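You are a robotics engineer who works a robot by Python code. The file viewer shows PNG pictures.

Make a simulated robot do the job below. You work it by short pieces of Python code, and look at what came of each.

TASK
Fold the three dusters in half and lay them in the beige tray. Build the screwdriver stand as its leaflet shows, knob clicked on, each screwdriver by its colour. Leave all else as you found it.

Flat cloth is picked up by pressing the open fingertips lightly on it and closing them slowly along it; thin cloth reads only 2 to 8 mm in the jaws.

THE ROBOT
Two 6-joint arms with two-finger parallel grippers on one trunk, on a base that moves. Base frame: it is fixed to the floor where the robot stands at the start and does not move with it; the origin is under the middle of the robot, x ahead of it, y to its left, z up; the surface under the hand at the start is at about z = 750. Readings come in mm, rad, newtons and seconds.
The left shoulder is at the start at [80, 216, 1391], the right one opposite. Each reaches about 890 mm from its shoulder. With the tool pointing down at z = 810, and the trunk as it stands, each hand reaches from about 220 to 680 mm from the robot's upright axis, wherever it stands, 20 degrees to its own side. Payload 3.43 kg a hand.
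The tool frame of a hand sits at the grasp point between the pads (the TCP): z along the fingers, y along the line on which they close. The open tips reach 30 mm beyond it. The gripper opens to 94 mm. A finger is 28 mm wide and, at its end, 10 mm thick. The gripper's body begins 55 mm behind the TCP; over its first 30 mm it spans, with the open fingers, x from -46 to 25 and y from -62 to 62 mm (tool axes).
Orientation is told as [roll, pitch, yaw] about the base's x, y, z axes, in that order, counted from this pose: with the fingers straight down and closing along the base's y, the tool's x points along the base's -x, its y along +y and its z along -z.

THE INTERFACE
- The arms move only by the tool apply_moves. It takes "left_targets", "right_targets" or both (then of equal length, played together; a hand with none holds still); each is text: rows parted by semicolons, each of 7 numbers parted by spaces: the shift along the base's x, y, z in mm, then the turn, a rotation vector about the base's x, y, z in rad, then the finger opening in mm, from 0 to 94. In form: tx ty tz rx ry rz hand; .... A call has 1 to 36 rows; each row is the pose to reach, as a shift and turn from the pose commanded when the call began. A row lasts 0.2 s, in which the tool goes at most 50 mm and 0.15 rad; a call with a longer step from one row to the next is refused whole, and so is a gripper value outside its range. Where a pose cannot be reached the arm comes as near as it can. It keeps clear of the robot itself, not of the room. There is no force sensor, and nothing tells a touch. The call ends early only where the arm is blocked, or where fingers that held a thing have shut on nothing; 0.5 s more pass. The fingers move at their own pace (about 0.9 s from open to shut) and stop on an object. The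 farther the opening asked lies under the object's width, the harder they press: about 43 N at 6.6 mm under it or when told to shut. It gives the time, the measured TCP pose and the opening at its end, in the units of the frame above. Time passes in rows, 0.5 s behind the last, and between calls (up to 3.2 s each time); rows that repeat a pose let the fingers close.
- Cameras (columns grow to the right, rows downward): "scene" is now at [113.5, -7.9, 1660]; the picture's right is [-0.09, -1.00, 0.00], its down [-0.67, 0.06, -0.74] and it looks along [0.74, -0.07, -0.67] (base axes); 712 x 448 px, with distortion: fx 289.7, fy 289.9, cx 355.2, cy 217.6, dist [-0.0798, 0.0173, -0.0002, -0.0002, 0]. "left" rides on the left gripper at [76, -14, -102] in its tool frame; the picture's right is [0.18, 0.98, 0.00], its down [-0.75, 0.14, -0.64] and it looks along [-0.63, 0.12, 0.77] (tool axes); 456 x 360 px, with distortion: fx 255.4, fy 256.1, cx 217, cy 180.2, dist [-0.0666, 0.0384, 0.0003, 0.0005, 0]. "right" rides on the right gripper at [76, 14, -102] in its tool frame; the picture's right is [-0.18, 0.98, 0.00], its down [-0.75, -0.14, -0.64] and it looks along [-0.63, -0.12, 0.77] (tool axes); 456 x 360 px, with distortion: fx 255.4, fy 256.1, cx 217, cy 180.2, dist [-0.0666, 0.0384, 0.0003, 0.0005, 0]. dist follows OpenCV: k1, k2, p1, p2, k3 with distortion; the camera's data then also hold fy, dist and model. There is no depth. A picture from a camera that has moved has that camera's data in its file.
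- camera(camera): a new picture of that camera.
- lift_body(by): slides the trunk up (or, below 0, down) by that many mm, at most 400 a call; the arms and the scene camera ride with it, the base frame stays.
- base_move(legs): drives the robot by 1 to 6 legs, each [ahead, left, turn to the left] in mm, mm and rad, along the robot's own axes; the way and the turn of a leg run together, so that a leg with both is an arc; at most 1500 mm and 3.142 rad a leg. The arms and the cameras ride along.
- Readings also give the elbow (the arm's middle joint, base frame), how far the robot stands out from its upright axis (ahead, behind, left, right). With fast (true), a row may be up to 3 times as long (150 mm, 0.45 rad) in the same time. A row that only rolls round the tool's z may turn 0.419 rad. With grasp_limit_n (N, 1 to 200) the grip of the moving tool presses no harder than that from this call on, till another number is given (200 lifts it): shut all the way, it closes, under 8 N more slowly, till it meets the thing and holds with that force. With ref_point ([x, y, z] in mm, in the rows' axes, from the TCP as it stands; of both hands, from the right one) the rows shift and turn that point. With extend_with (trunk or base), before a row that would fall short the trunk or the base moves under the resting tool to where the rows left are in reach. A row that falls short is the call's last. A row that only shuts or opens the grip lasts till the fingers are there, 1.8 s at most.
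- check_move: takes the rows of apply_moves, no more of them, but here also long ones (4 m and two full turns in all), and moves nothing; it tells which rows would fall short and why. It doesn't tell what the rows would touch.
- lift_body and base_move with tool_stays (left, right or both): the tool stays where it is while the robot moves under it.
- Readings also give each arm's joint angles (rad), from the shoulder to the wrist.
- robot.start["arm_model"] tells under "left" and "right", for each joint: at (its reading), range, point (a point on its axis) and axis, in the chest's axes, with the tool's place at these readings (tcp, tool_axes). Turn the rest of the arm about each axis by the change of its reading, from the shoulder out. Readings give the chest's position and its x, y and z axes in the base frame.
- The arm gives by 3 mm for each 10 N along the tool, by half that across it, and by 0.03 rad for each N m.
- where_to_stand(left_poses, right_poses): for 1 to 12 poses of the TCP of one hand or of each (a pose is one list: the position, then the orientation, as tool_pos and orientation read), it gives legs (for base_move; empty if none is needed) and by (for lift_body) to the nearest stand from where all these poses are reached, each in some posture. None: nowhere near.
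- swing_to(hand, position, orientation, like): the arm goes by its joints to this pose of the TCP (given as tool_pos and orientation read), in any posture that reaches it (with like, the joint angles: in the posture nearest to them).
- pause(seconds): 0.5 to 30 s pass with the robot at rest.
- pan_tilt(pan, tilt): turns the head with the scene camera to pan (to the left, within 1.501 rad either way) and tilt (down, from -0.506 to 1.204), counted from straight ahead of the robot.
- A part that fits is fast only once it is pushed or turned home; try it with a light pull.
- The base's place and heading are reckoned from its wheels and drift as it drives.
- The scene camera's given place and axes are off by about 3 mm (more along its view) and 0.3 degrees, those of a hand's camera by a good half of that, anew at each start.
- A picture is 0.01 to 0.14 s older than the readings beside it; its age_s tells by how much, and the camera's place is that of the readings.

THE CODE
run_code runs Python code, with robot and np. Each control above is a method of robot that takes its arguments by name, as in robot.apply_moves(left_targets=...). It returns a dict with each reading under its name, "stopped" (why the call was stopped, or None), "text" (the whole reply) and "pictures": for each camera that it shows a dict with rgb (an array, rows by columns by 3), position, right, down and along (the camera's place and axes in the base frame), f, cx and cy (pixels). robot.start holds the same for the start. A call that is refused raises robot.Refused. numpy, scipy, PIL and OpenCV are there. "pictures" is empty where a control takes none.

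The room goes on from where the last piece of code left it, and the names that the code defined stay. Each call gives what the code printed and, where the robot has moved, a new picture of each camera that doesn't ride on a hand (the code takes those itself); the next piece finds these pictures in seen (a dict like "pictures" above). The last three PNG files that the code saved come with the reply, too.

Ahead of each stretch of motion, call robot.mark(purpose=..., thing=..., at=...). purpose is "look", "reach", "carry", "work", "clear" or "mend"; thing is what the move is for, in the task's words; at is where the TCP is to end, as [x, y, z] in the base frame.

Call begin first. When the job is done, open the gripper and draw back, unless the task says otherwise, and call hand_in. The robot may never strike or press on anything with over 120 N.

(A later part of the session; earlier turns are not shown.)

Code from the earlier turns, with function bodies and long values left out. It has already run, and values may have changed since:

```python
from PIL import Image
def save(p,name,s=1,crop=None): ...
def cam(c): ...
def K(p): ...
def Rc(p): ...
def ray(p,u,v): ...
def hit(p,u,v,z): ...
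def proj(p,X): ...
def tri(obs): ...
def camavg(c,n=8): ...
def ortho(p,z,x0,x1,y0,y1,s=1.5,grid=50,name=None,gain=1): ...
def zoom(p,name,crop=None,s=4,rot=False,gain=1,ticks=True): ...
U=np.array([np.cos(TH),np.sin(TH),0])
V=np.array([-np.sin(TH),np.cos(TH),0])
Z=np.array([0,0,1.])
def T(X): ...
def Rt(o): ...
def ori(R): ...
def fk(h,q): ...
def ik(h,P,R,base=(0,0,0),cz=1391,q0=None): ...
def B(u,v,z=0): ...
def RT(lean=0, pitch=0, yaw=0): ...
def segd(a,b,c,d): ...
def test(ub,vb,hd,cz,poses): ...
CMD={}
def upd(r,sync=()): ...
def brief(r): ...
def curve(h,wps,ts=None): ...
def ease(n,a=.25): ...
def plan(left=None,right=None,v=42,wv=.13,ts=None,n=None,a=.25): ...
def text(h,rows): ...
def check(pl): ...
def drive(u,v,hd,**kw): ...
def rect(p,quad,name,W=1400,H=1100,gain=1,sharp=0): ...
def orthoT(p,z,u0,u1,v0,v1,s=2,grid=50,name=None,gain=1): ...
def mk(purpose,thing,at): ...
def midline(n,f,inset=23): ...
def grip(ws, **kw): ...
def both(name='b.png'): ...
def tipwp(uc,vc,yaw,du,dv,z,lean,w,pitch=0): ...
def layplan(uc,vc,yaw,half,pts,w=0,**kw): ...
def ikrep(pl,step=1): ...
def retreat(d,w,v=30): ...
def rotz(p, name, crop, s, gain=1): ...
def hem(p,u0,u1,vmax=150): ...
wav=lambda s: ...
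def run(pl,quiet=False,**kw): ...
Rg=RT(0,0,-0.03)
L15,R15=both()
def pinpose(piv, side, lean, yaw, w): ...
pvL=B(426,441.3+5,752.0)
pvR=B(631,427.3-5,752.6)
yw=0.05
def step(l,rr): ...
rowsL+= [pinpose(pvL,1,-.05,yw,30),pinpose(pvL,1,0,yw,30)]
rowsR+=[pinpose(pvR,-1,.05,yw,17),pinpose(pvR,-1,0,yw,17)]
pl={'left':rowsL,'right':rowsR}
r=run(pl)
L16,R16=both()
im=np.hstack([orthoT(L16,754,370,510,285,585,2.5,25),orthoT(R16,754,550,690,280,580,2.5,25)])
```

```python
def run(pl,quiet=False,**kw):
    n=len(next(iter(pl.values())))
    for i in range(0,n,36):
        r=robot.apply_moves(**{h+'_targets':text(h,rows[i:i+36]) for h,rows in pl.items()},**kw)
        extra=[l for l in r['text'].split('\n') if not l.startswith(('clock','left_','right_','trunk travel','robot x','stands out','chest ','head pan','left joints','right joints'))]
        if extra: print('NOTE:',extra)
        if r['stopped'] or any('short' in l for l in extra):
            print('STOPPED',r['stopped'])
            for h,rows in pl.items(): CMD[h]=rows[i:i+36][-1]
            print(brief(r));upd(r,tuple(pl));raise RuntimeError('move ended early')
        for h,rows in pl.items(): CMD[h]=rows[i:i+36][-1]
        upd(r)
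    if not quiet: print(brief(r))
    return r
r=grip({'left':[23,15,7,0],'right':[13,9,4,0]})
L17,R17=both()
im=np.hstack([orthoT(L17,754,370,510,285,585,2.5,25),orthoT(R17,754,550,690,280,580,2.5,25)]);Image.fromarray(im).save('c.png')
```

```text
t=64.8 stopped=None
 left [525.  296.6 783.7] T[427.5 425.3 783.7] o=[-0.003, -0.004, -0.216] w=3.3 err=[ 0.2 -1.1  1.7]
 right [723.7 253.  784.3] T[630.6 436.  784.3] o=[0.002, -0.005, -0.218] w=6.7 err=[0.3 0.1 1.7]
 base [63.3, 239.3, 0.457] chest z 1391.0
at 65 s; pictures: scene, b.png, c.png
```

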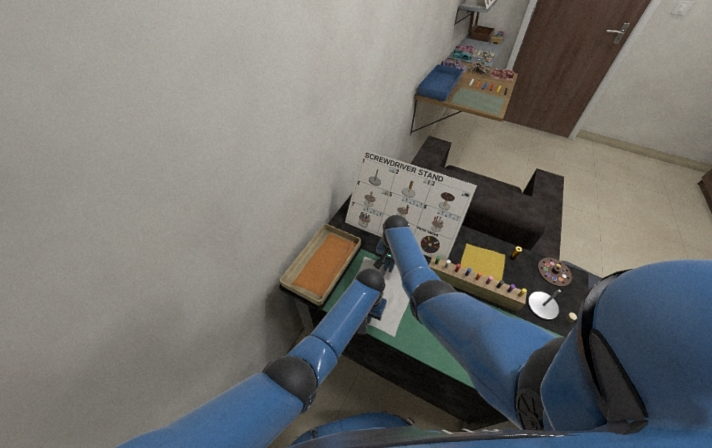

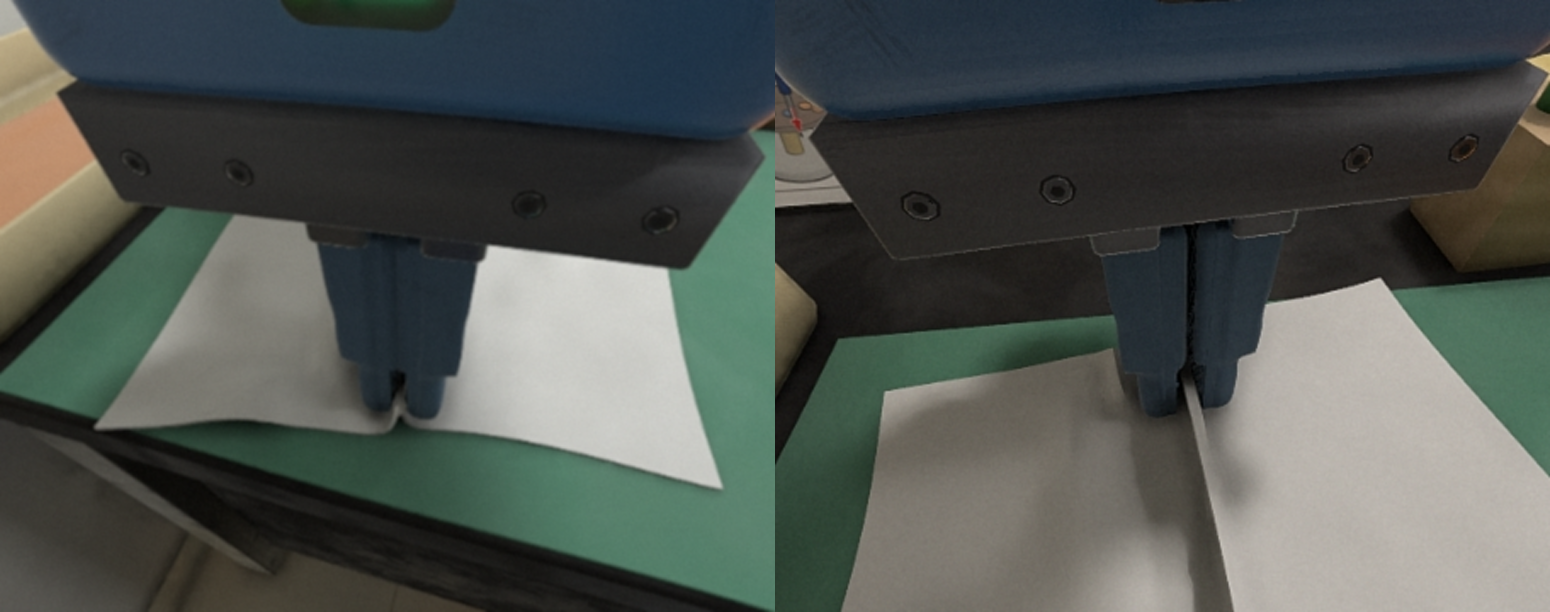

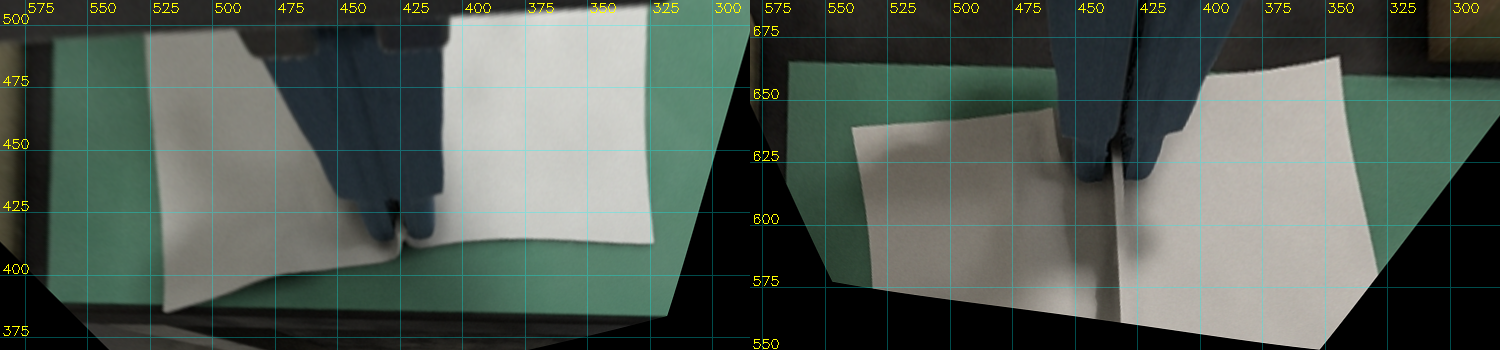

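```python
R17=camavg('right',8);L17=camavg('left',8)
a=rotz(R17,None,(140,40,290,200),5,2.0);b=rotz(L17,None,(140,40,290,200),5,1.6)
Image.fromarray(np.hstack([b,a])).save('a.png')
```

```text
at 65 s; pictures: a.png
```

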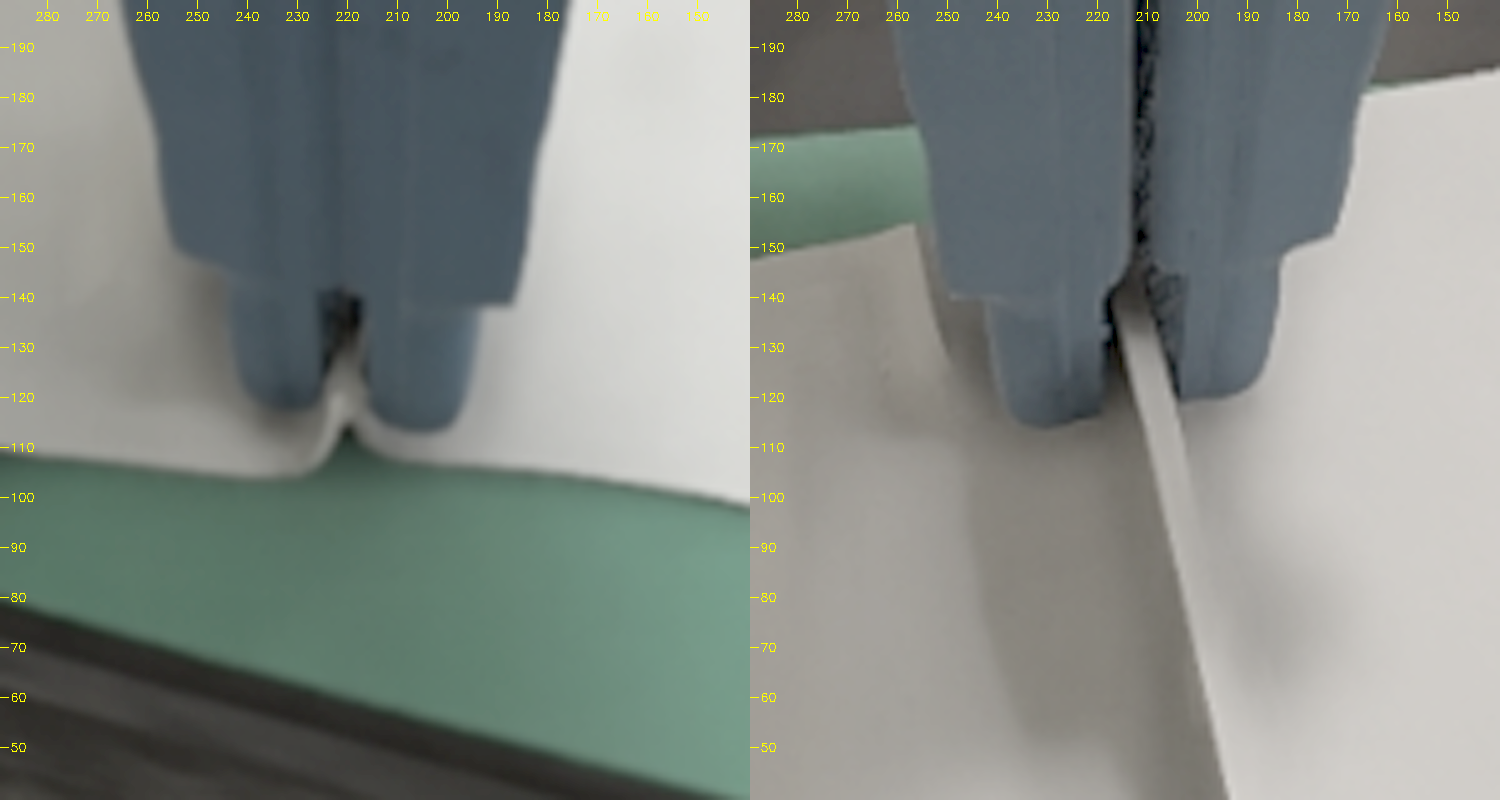

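```python
sep=np.linalg.norm(CMD['left'][0]-CMD['right'][0]);print(sep)
Rg2=RT(0,0,-0.013)
pl=plan(left=[(CMD['left'][0]+Z*70,None,0),(B(536-sep/2,452,940),Rg2,0)],right=[(CMD['right'][0]+Z*70,None,0),(B(536+sep/2,449.4,940),Rg2,0)],v=26)
check(pl)
mk("work","white duster",pl['left'][-1][0])
r=run(pl)
L18,R18=both();S18=camavg('scene',6)
zoom(S18,'a.png',(280,170,480,370),5)
a=rotz(R18,None,(140,0,290,170),5,1.5);b=rotz(L18,None,(140,0,290,170),5,1.3)
Image.fromarray(np.hstack([b,a])).save('c.png')
```

```text
203.5464460297751
9 rows: every row is in reach
t=67.1 stopped=None
 left [538.8 320.1 939.7] T[434.6 451.6 939.7] o=[0.0, 0.0, -0.281] w=3.0 err=[ 0.2 -0.5 -0.3]
 right [733.8 263.4 939.9] T[637.6 448.7 939.9] o=[0.0, 0.002, -0.281] w=6.3 err=[-0.4 -0.7 -0.1]
 base [63.3, 239.3, 0.457] chest z 1390.9
at 68 s; pictures: scene, b.png, a.png, c.png
```

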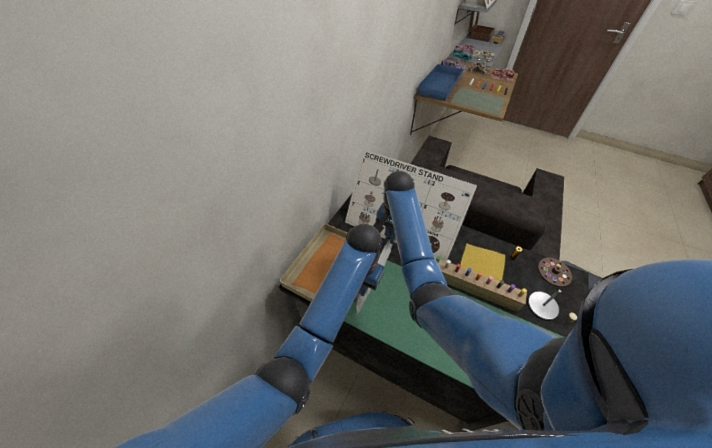

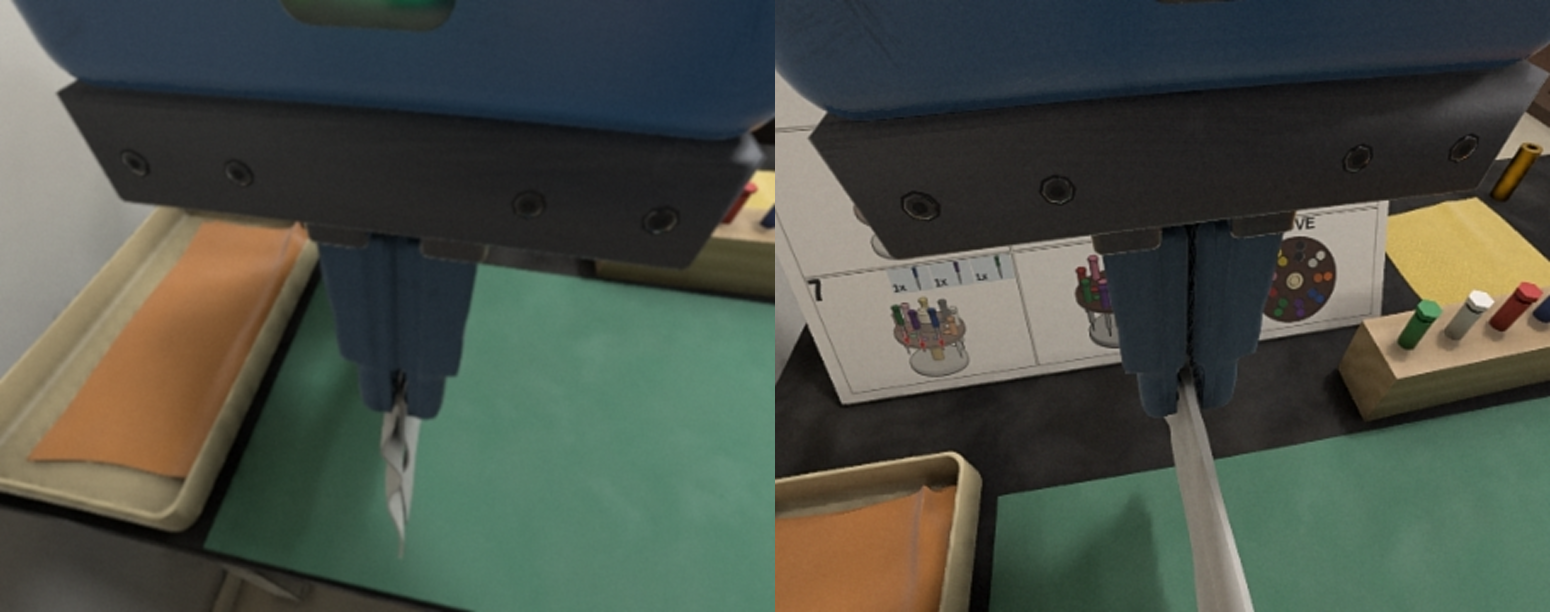

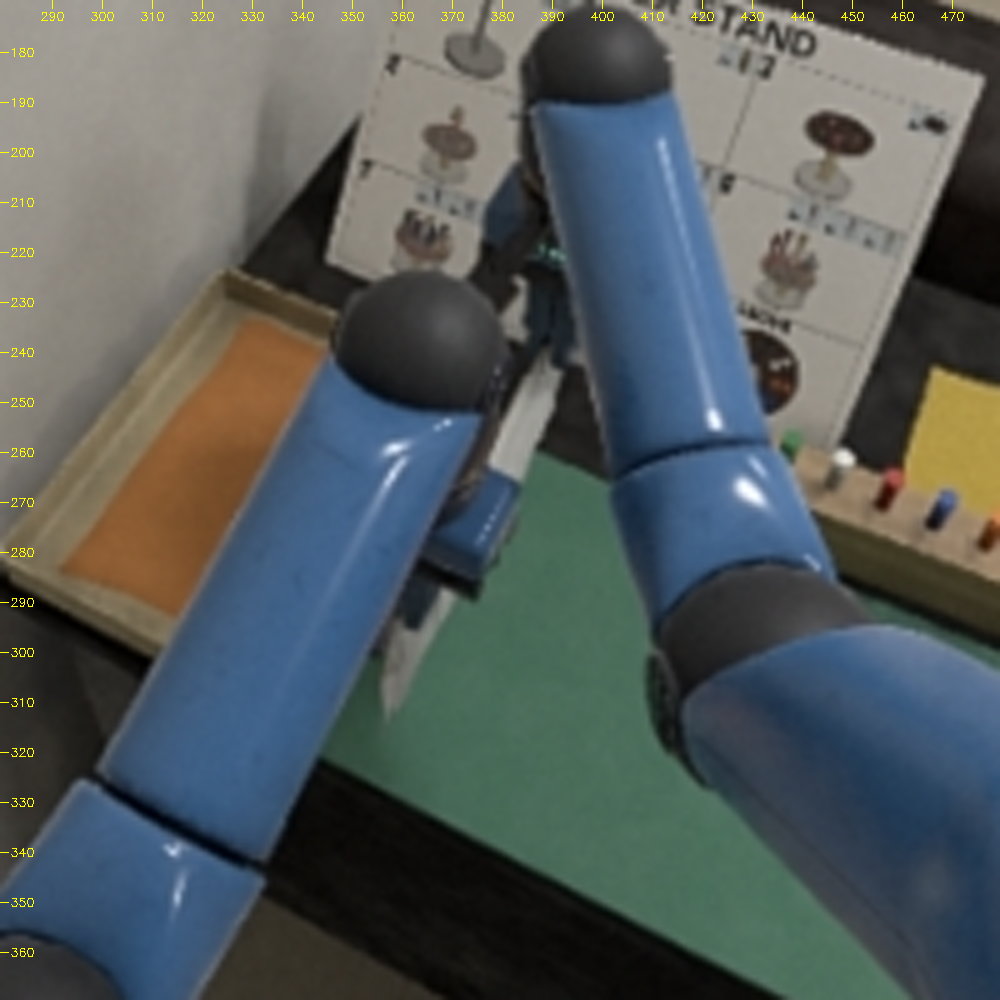

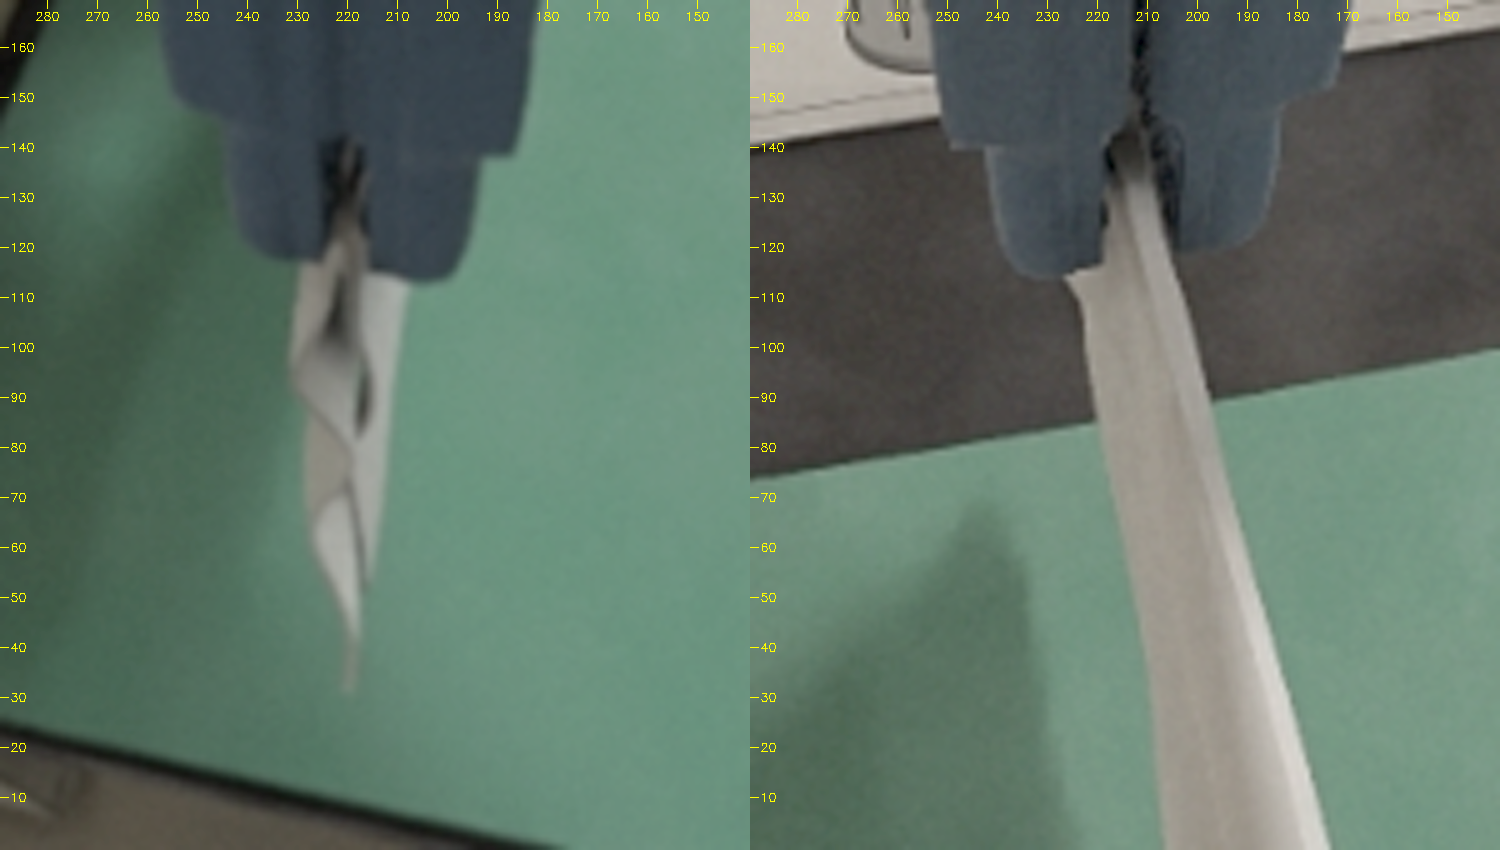

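```python
for uv_ in [(220,31),(216,52)]: print([T(hit(L18,*uv_,z)) for z in (800,810,820)])
print(tri([(L18,220,31),(S18,357.5,313.5)])[0]@np.array([U,V,Z]).T)
mk("carry","white duster",B(434,560,940))
r=drive(-3,358,0.455);print(r.get('cut short'))
L19=camavg('left',3);R19=camavg('right',3)
Image.fromarray(np.hstack([zoom(L19,None,None,1.7,rot=True),zoom(R19,None,None,1.7,rot=True)])).save('b.png')
im=np.hstack([orthoT(p,786,360,720,550,800,2.0,25) for p in (L19,R19)]+[orthoT(R19,757,360,720,550,800,2.0,25)]);Image.fromarray(im).save('c.png')
```

```text
[array([397.2, 447.6, 800. ]), array([395.7, 447.3, 810. ]), array([394.1, 446.9, 820. ])]
[array([414.1, 447.1, 800. ]), array([411.9, 446.7, 810. ]), array([409.6, 446.4, 820. ])]
[386.4 446.3 863.9]
t=69.5 stopped=None
 left [568.5 426.4 939.5] T[435.  562.  939.5] o=[0.0, 0.0, -0.283] w=3.0 err=[0. 0. 0.]
 right [764.1 370.  939.7] T[638.5 559.5 939.7] o=[0.0, 0.002, -0.283] w=6.3 err=[0. 0. 0.]
 base [89.1, 341.6, 0.455] chest z 1390.9 [ -4.7 353.    0. ]
None
at 71 s; pictures: scene, b.png, c.png
```

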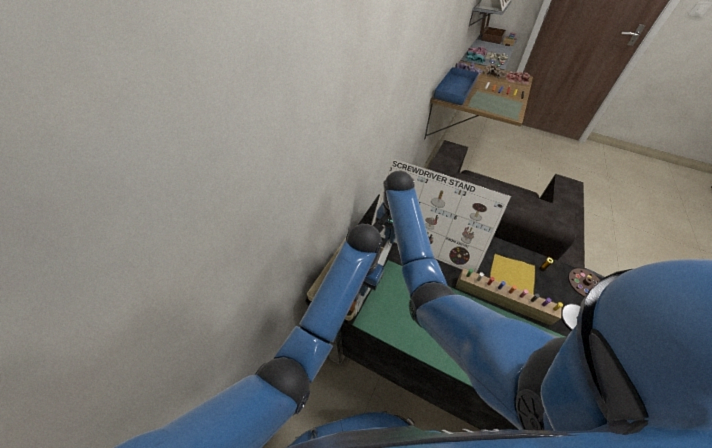

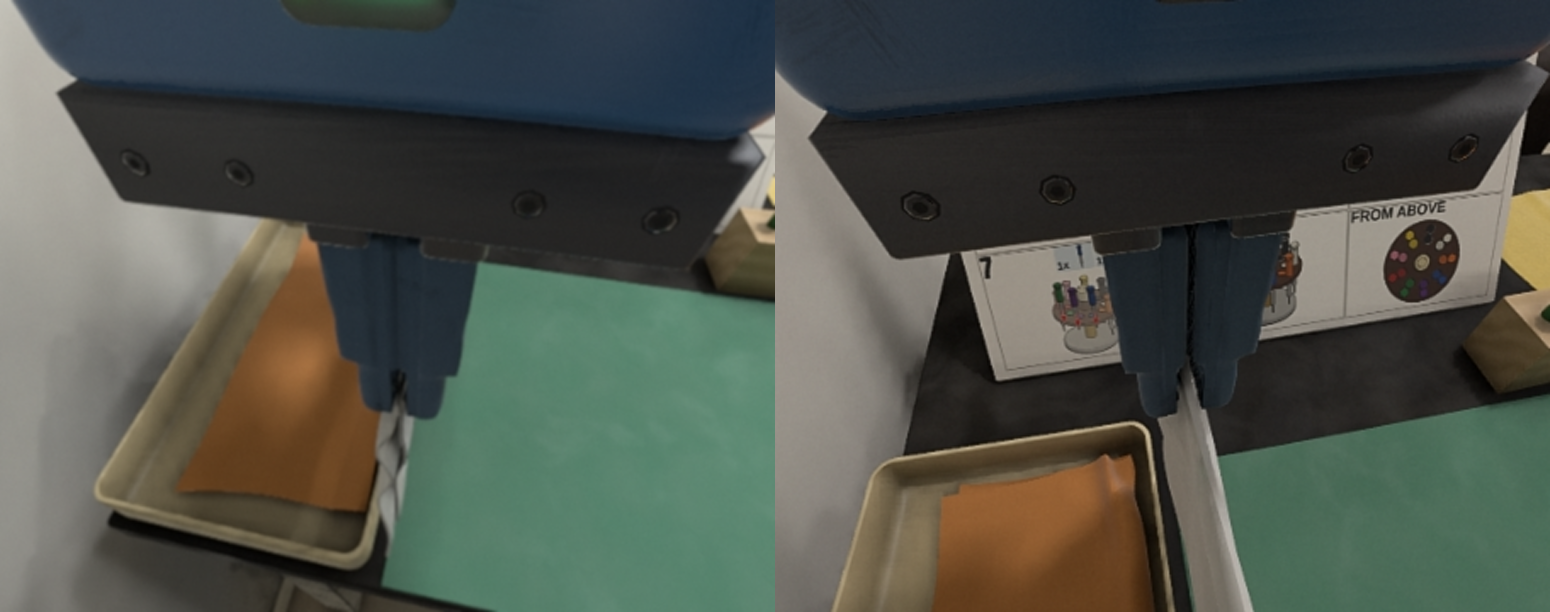

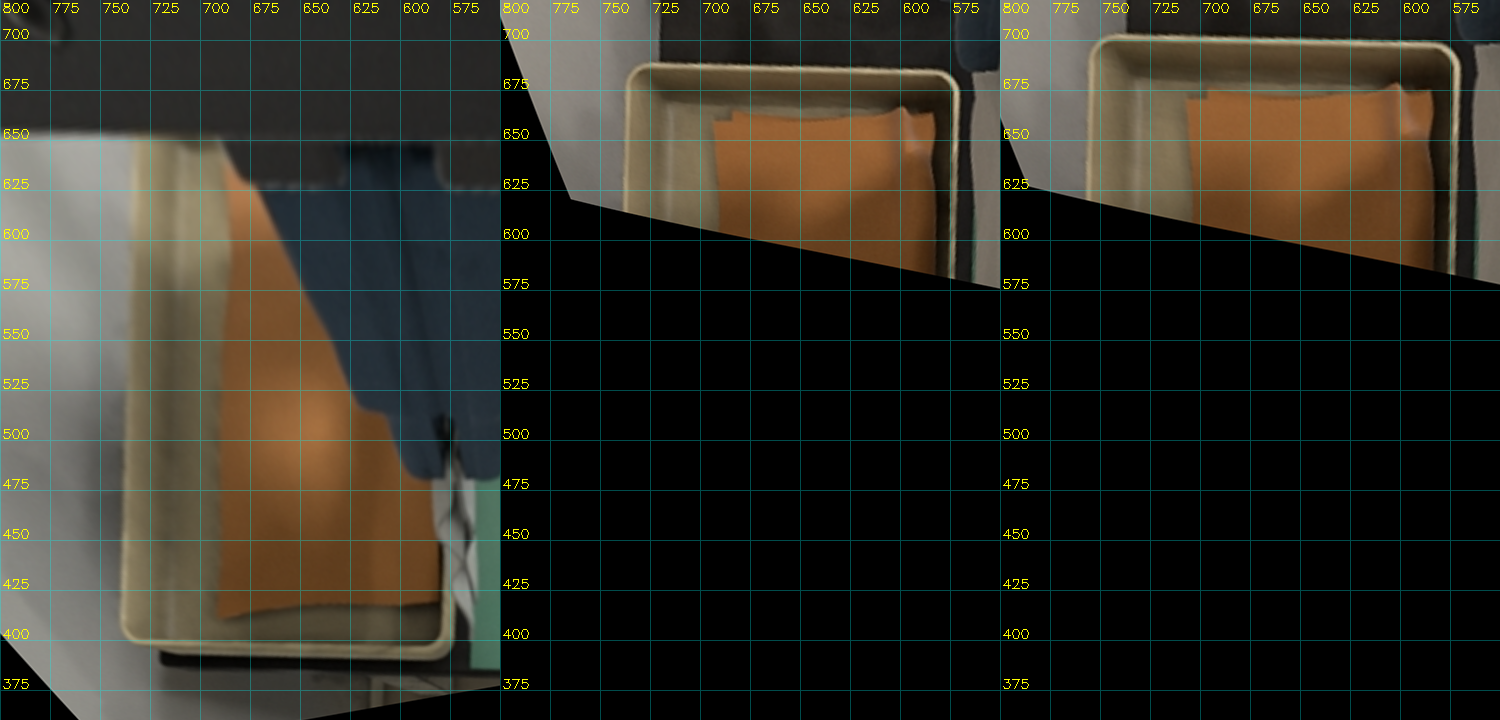

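```python
TR=(546.8,655.5,-0.013);half=sep/2
pin=[(25,908,.2),(59,891,.32),(62,860,.35)]
play=[(52,843,.36),(28,824,.4),(-2,800,.45),(-35,779,.5)]
pa=layplan(*TR,half,pin,v=34);check(layplan(*TR,half,pin+play,v=30))
mk("carry","white duster",B(445,607,805))
r=run(pa,quiet=True)
L20=cam('left')
r=run(layplan(*TR,half,play,v=20))
L21,R21=both()
im=np.hstack([orthoT(p,759,360,720,550,800,2.0,25) for p in (L20,L21,R21)]);Image.fromarray(im).save('c.png')
```

```text
15 rows: every row is in reach
t=76.7 stopped=None
 left [590.4 466.5 805.2] T[445.5 606.4 805.2] o=[0.501, 0.005, -0.279] w=3.0 err=[ 0.1 -1.1 -0.1]
 right [785.2 409.5 805.6] T[648.4 603.2 805.6] o=[0.499, 0.005, -0.279] w=2.6 err=[-0.6 -1.5  0.3]
 base [89.0, 341.4, 0.453] chest z 1391.0
at 77 s; pictures: scene, b.png, c.png
```

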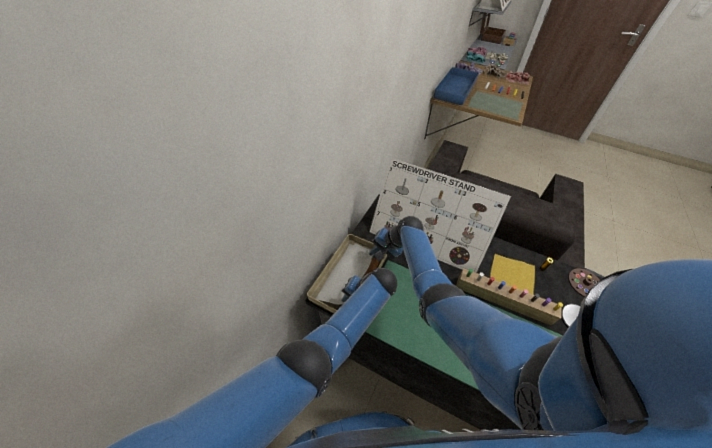

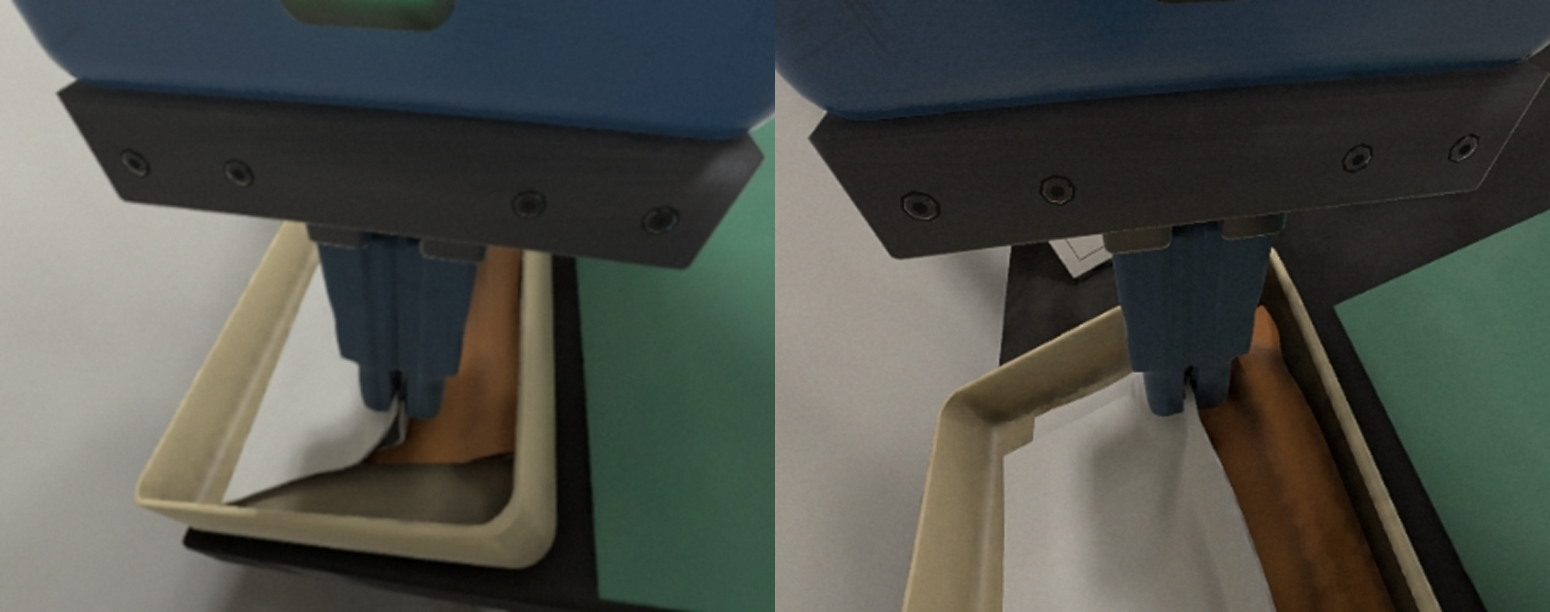

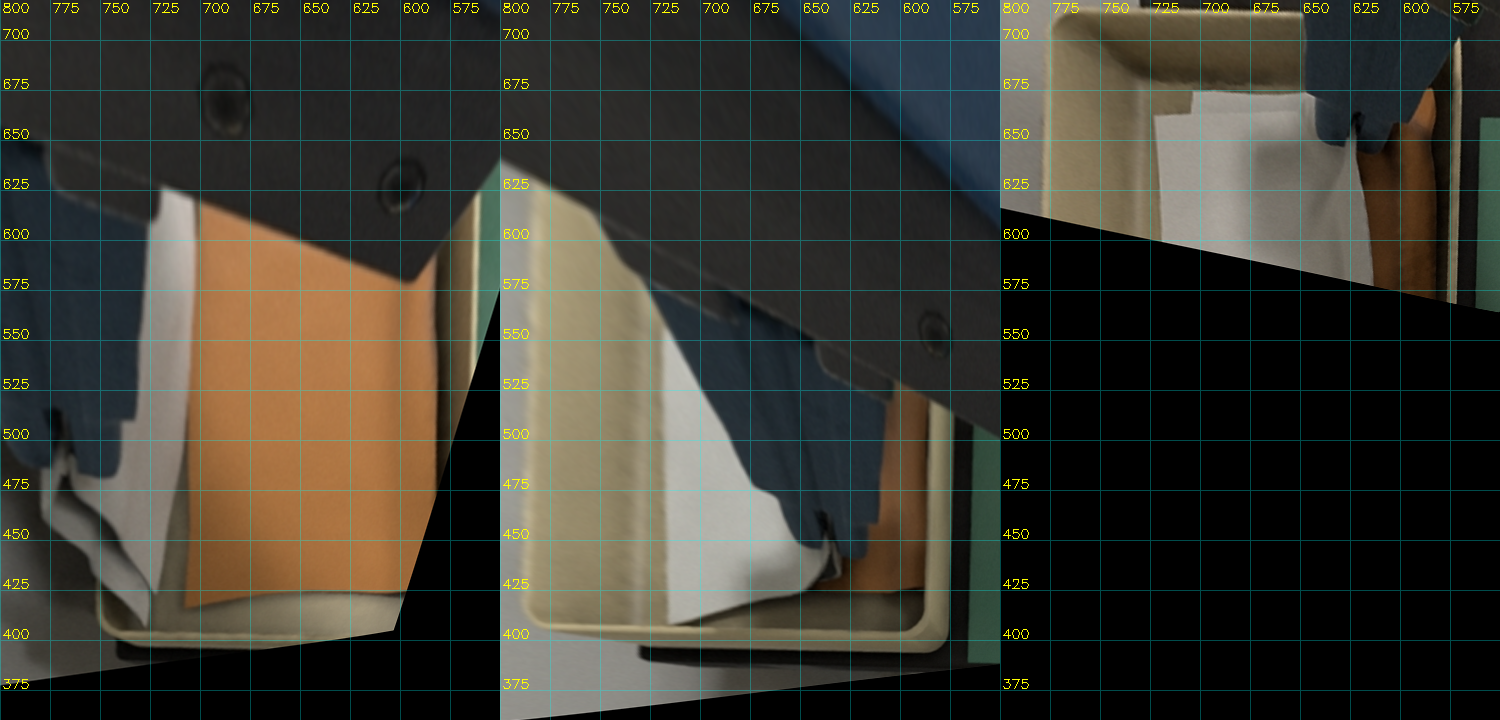

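```python
mk("carry","white duster",B(445,603,806))
r=run(layplan(*TR,half,[(-39,780,.5)],n=1),quiet=True)
mk("clear","white duster",B(445,560,890))
r=grip({'left':[15],'right':[15]},quiet=True)
r=run(retreat(95,15))
L22,R22=both();S22=camavg('scene',4)
im=np.hstack([orthoT(p,760,360,720,550,800,2.0,25) for p in (L22,R22,S22)]);Image.fromarray(im).save('c.png')
```

```text
t=79.9 stopped=None
 left [577.1 418.8 889.5] T[445.3 556.9 889.5] o=[0.501, 0.005, -0.279] w=15.2 err=[-0.  -1.  -0.2]
 right [772.1 362.4 889.6] T[648.3 554.3 889.6] o=[0.499, 0.005, -0.279] w=15.5 err=[-0.6 -0.9 -0.1]
 base [89.0, 341.3, 0.453] chest z 1390.9
at 80 s; pictures: scene, b.png, c.png
```

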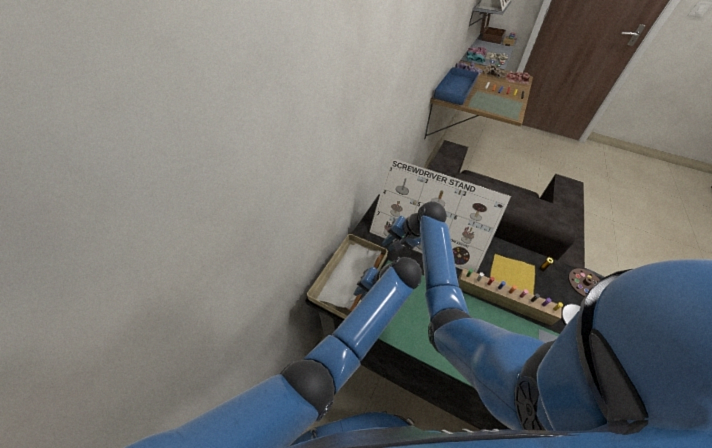

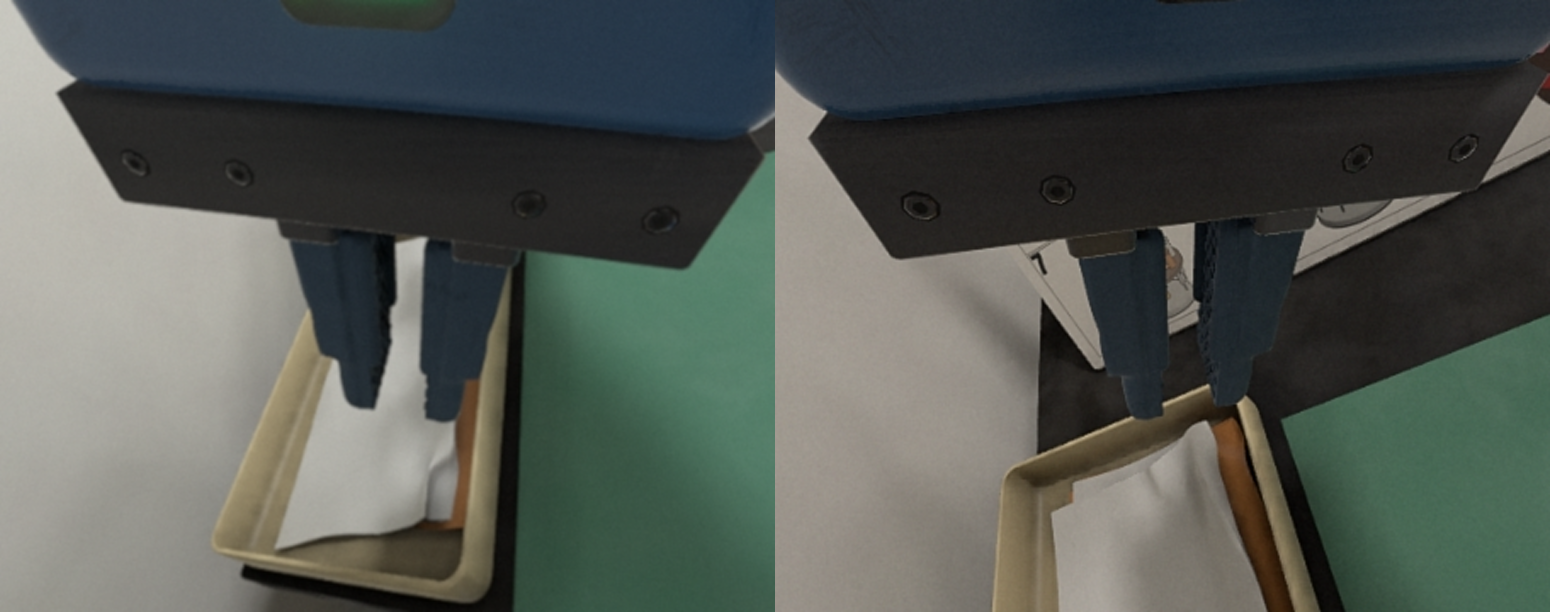

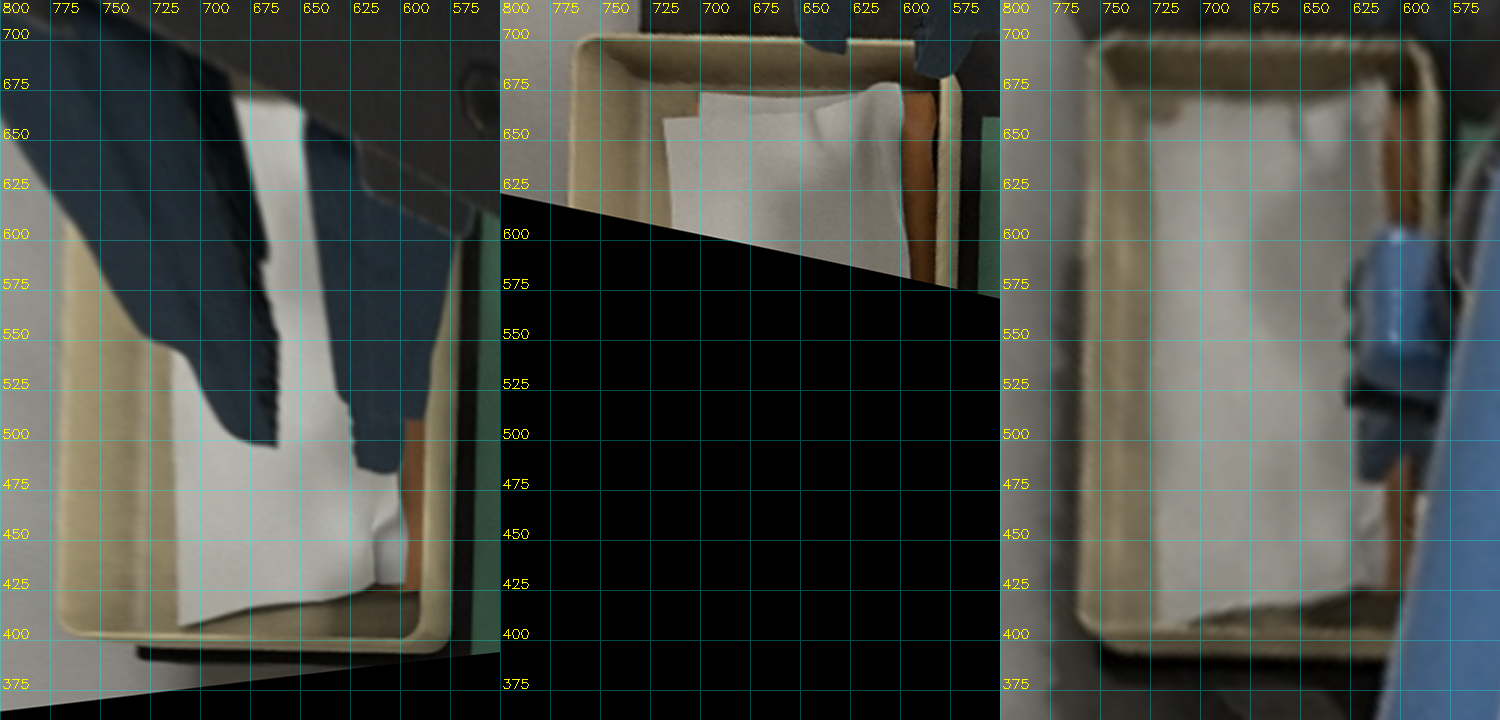

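```python
L22=camavg('left',8);R22=camavg('right',8);S22=camavg('scene',16)
a=rotz(L22,None,(160,0,340,150),4.4,1.2);b=rotz(R22,None,(140,0,330,150),4.4,1.4)
Image.fromarray(np.hstack([a,b])).save('a.png')
zoom(S22,'c.png',(295,222,405,325),10,gain=1.2)
```

```text
at 80 s; pictures: a.png, c.png
```

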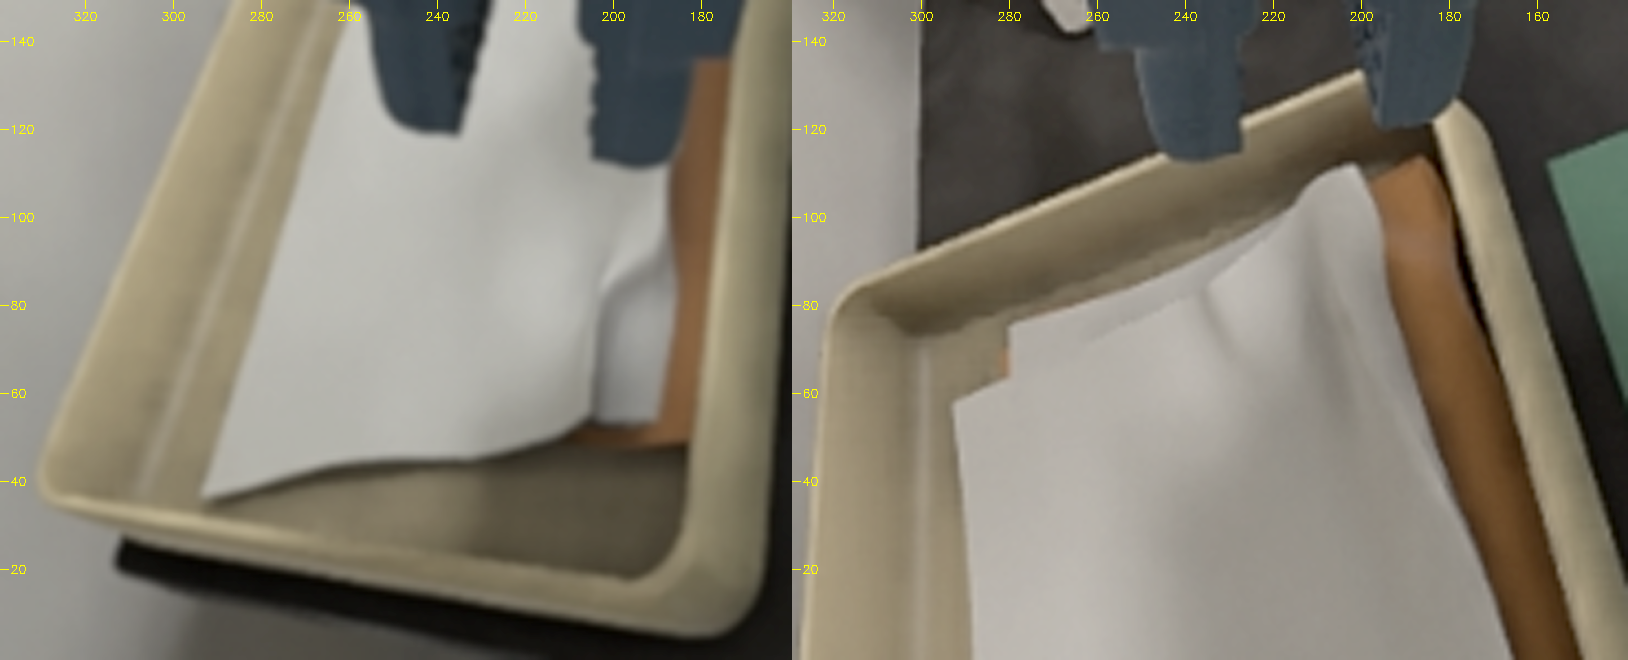

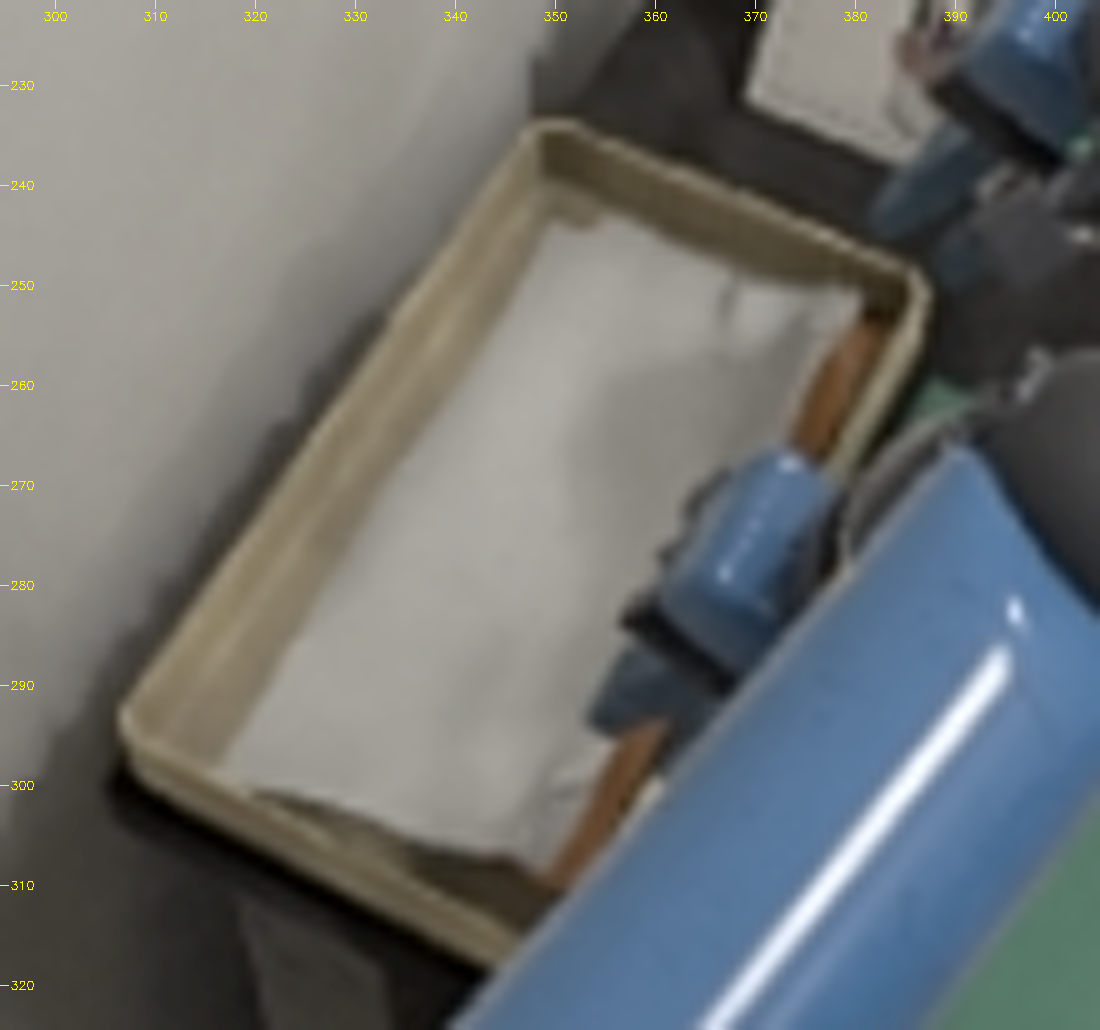

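```python
mk("reach","grey duster",B(445,-100,890))
r=drive(-8,-305,0.45);print(r.get('cut short'))
L23=camavg('left',3);R23=camavg('right',4);S23=camavg('scene',16)
Image.fromarray(np.hstack([zoom(L23,None,None,1.7,rot=True),zoom(R23,None,None,1.7,rot=True)])).save('b.png')
im=np.hstack([orthoT(p,754,350,720,-250,70,1.6,50) for p in (L23,R23,S23)]);Image.fromarray(im).save('c.png')
```

```text
t=84.9 stopped=None
 left [ 408.2 -211.8  889.7] T[449.8 -95.9 889.7] o=[0.501, 0.005, -0.276] w=15.2 err=[0. 0. 0.]
 right [ 604.1 -267.9  889.5] T[653.5 -98.  889.5] o=[0.497, 0.005, -0.276] w=15.5 err=[0. 0. 0.]
 base [-72.5, -286.6, 0.456] chest z 1390.9 [   6.1 -295.6    0. ]
None
at 85 s; pictures: scene, b.png, c.png
```

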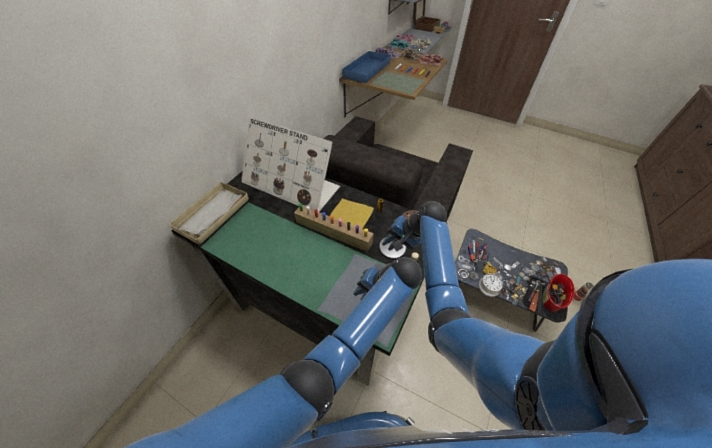

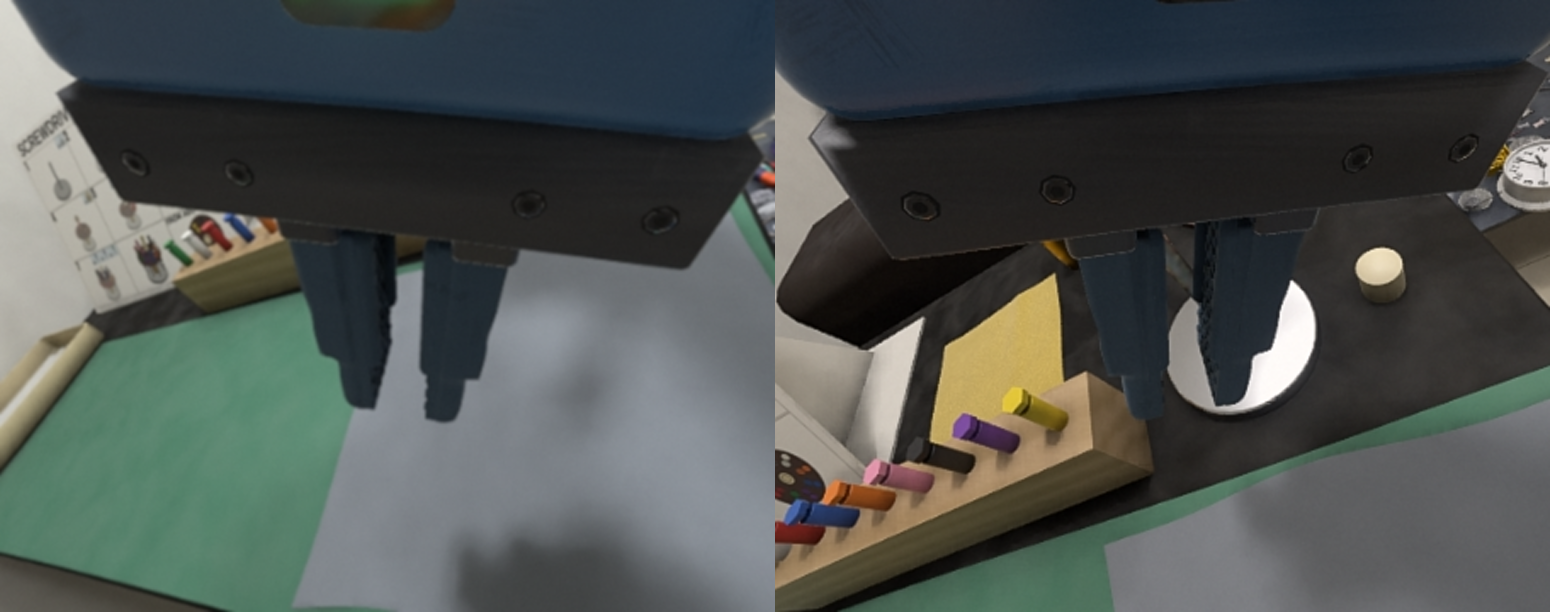

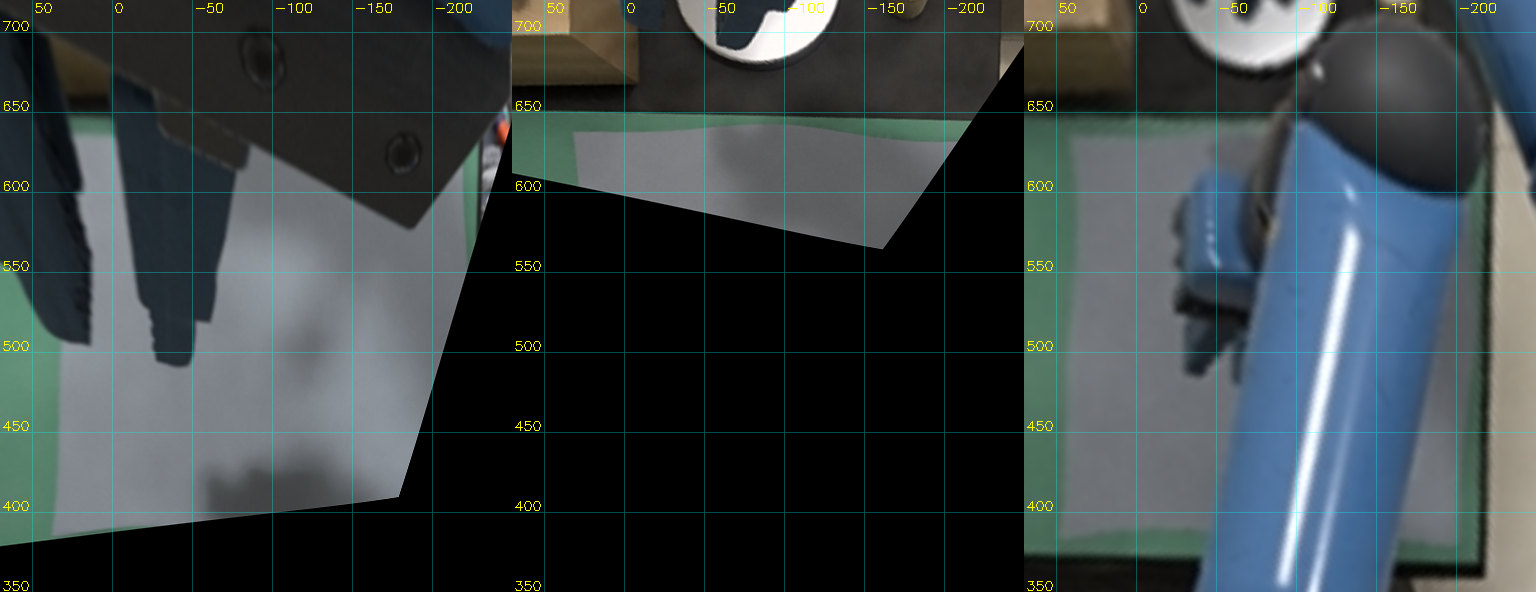

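```python
pn,pf,yw=midline((387,-87),(640,-94),25);Rg=RT(0,0,yw)
pl=plan(left=[(B(*pn,852),Rg,44)],right=[(B(*pf,852),Rg,44)]);check(pl)
mk("reach","grey duster",B(*pn,852))
r=run(pl)
L24=camavg('left',3);R24=camavg('right',6)
Image.fromarray(np.hstack([zoom(L24,None,None,1.7,rot=True),zoom(R24,None,None,1.7,rot=True)])).save('b.png')
im=np.hstack([orthoT(p,754,355,675,-245,65,2.4,25) for p in (L24,R24)]);Image.fromarray(im).save('c.png')
```

```text
6 rows: every row is in reach
t=86.9 stopped=None
 left [ 373.9 -194.9  852.5] T[412.2 -88.7 852.5] o=[0.0, 0.0, -0.293] w=45.1 err=[-0.1 -1.   0.5]
 right [ 567.6 -254.6  852.4] T[614.8 -94.9 852.4] o=[0.0, -0.002, -0.293] w=44.4 err=[-0.6 -1.5  0.4]
 base [-72.6, -287.0, 0.456] chest z 1391.0
at 87 s; pictures: scene, b.png, c.png
```

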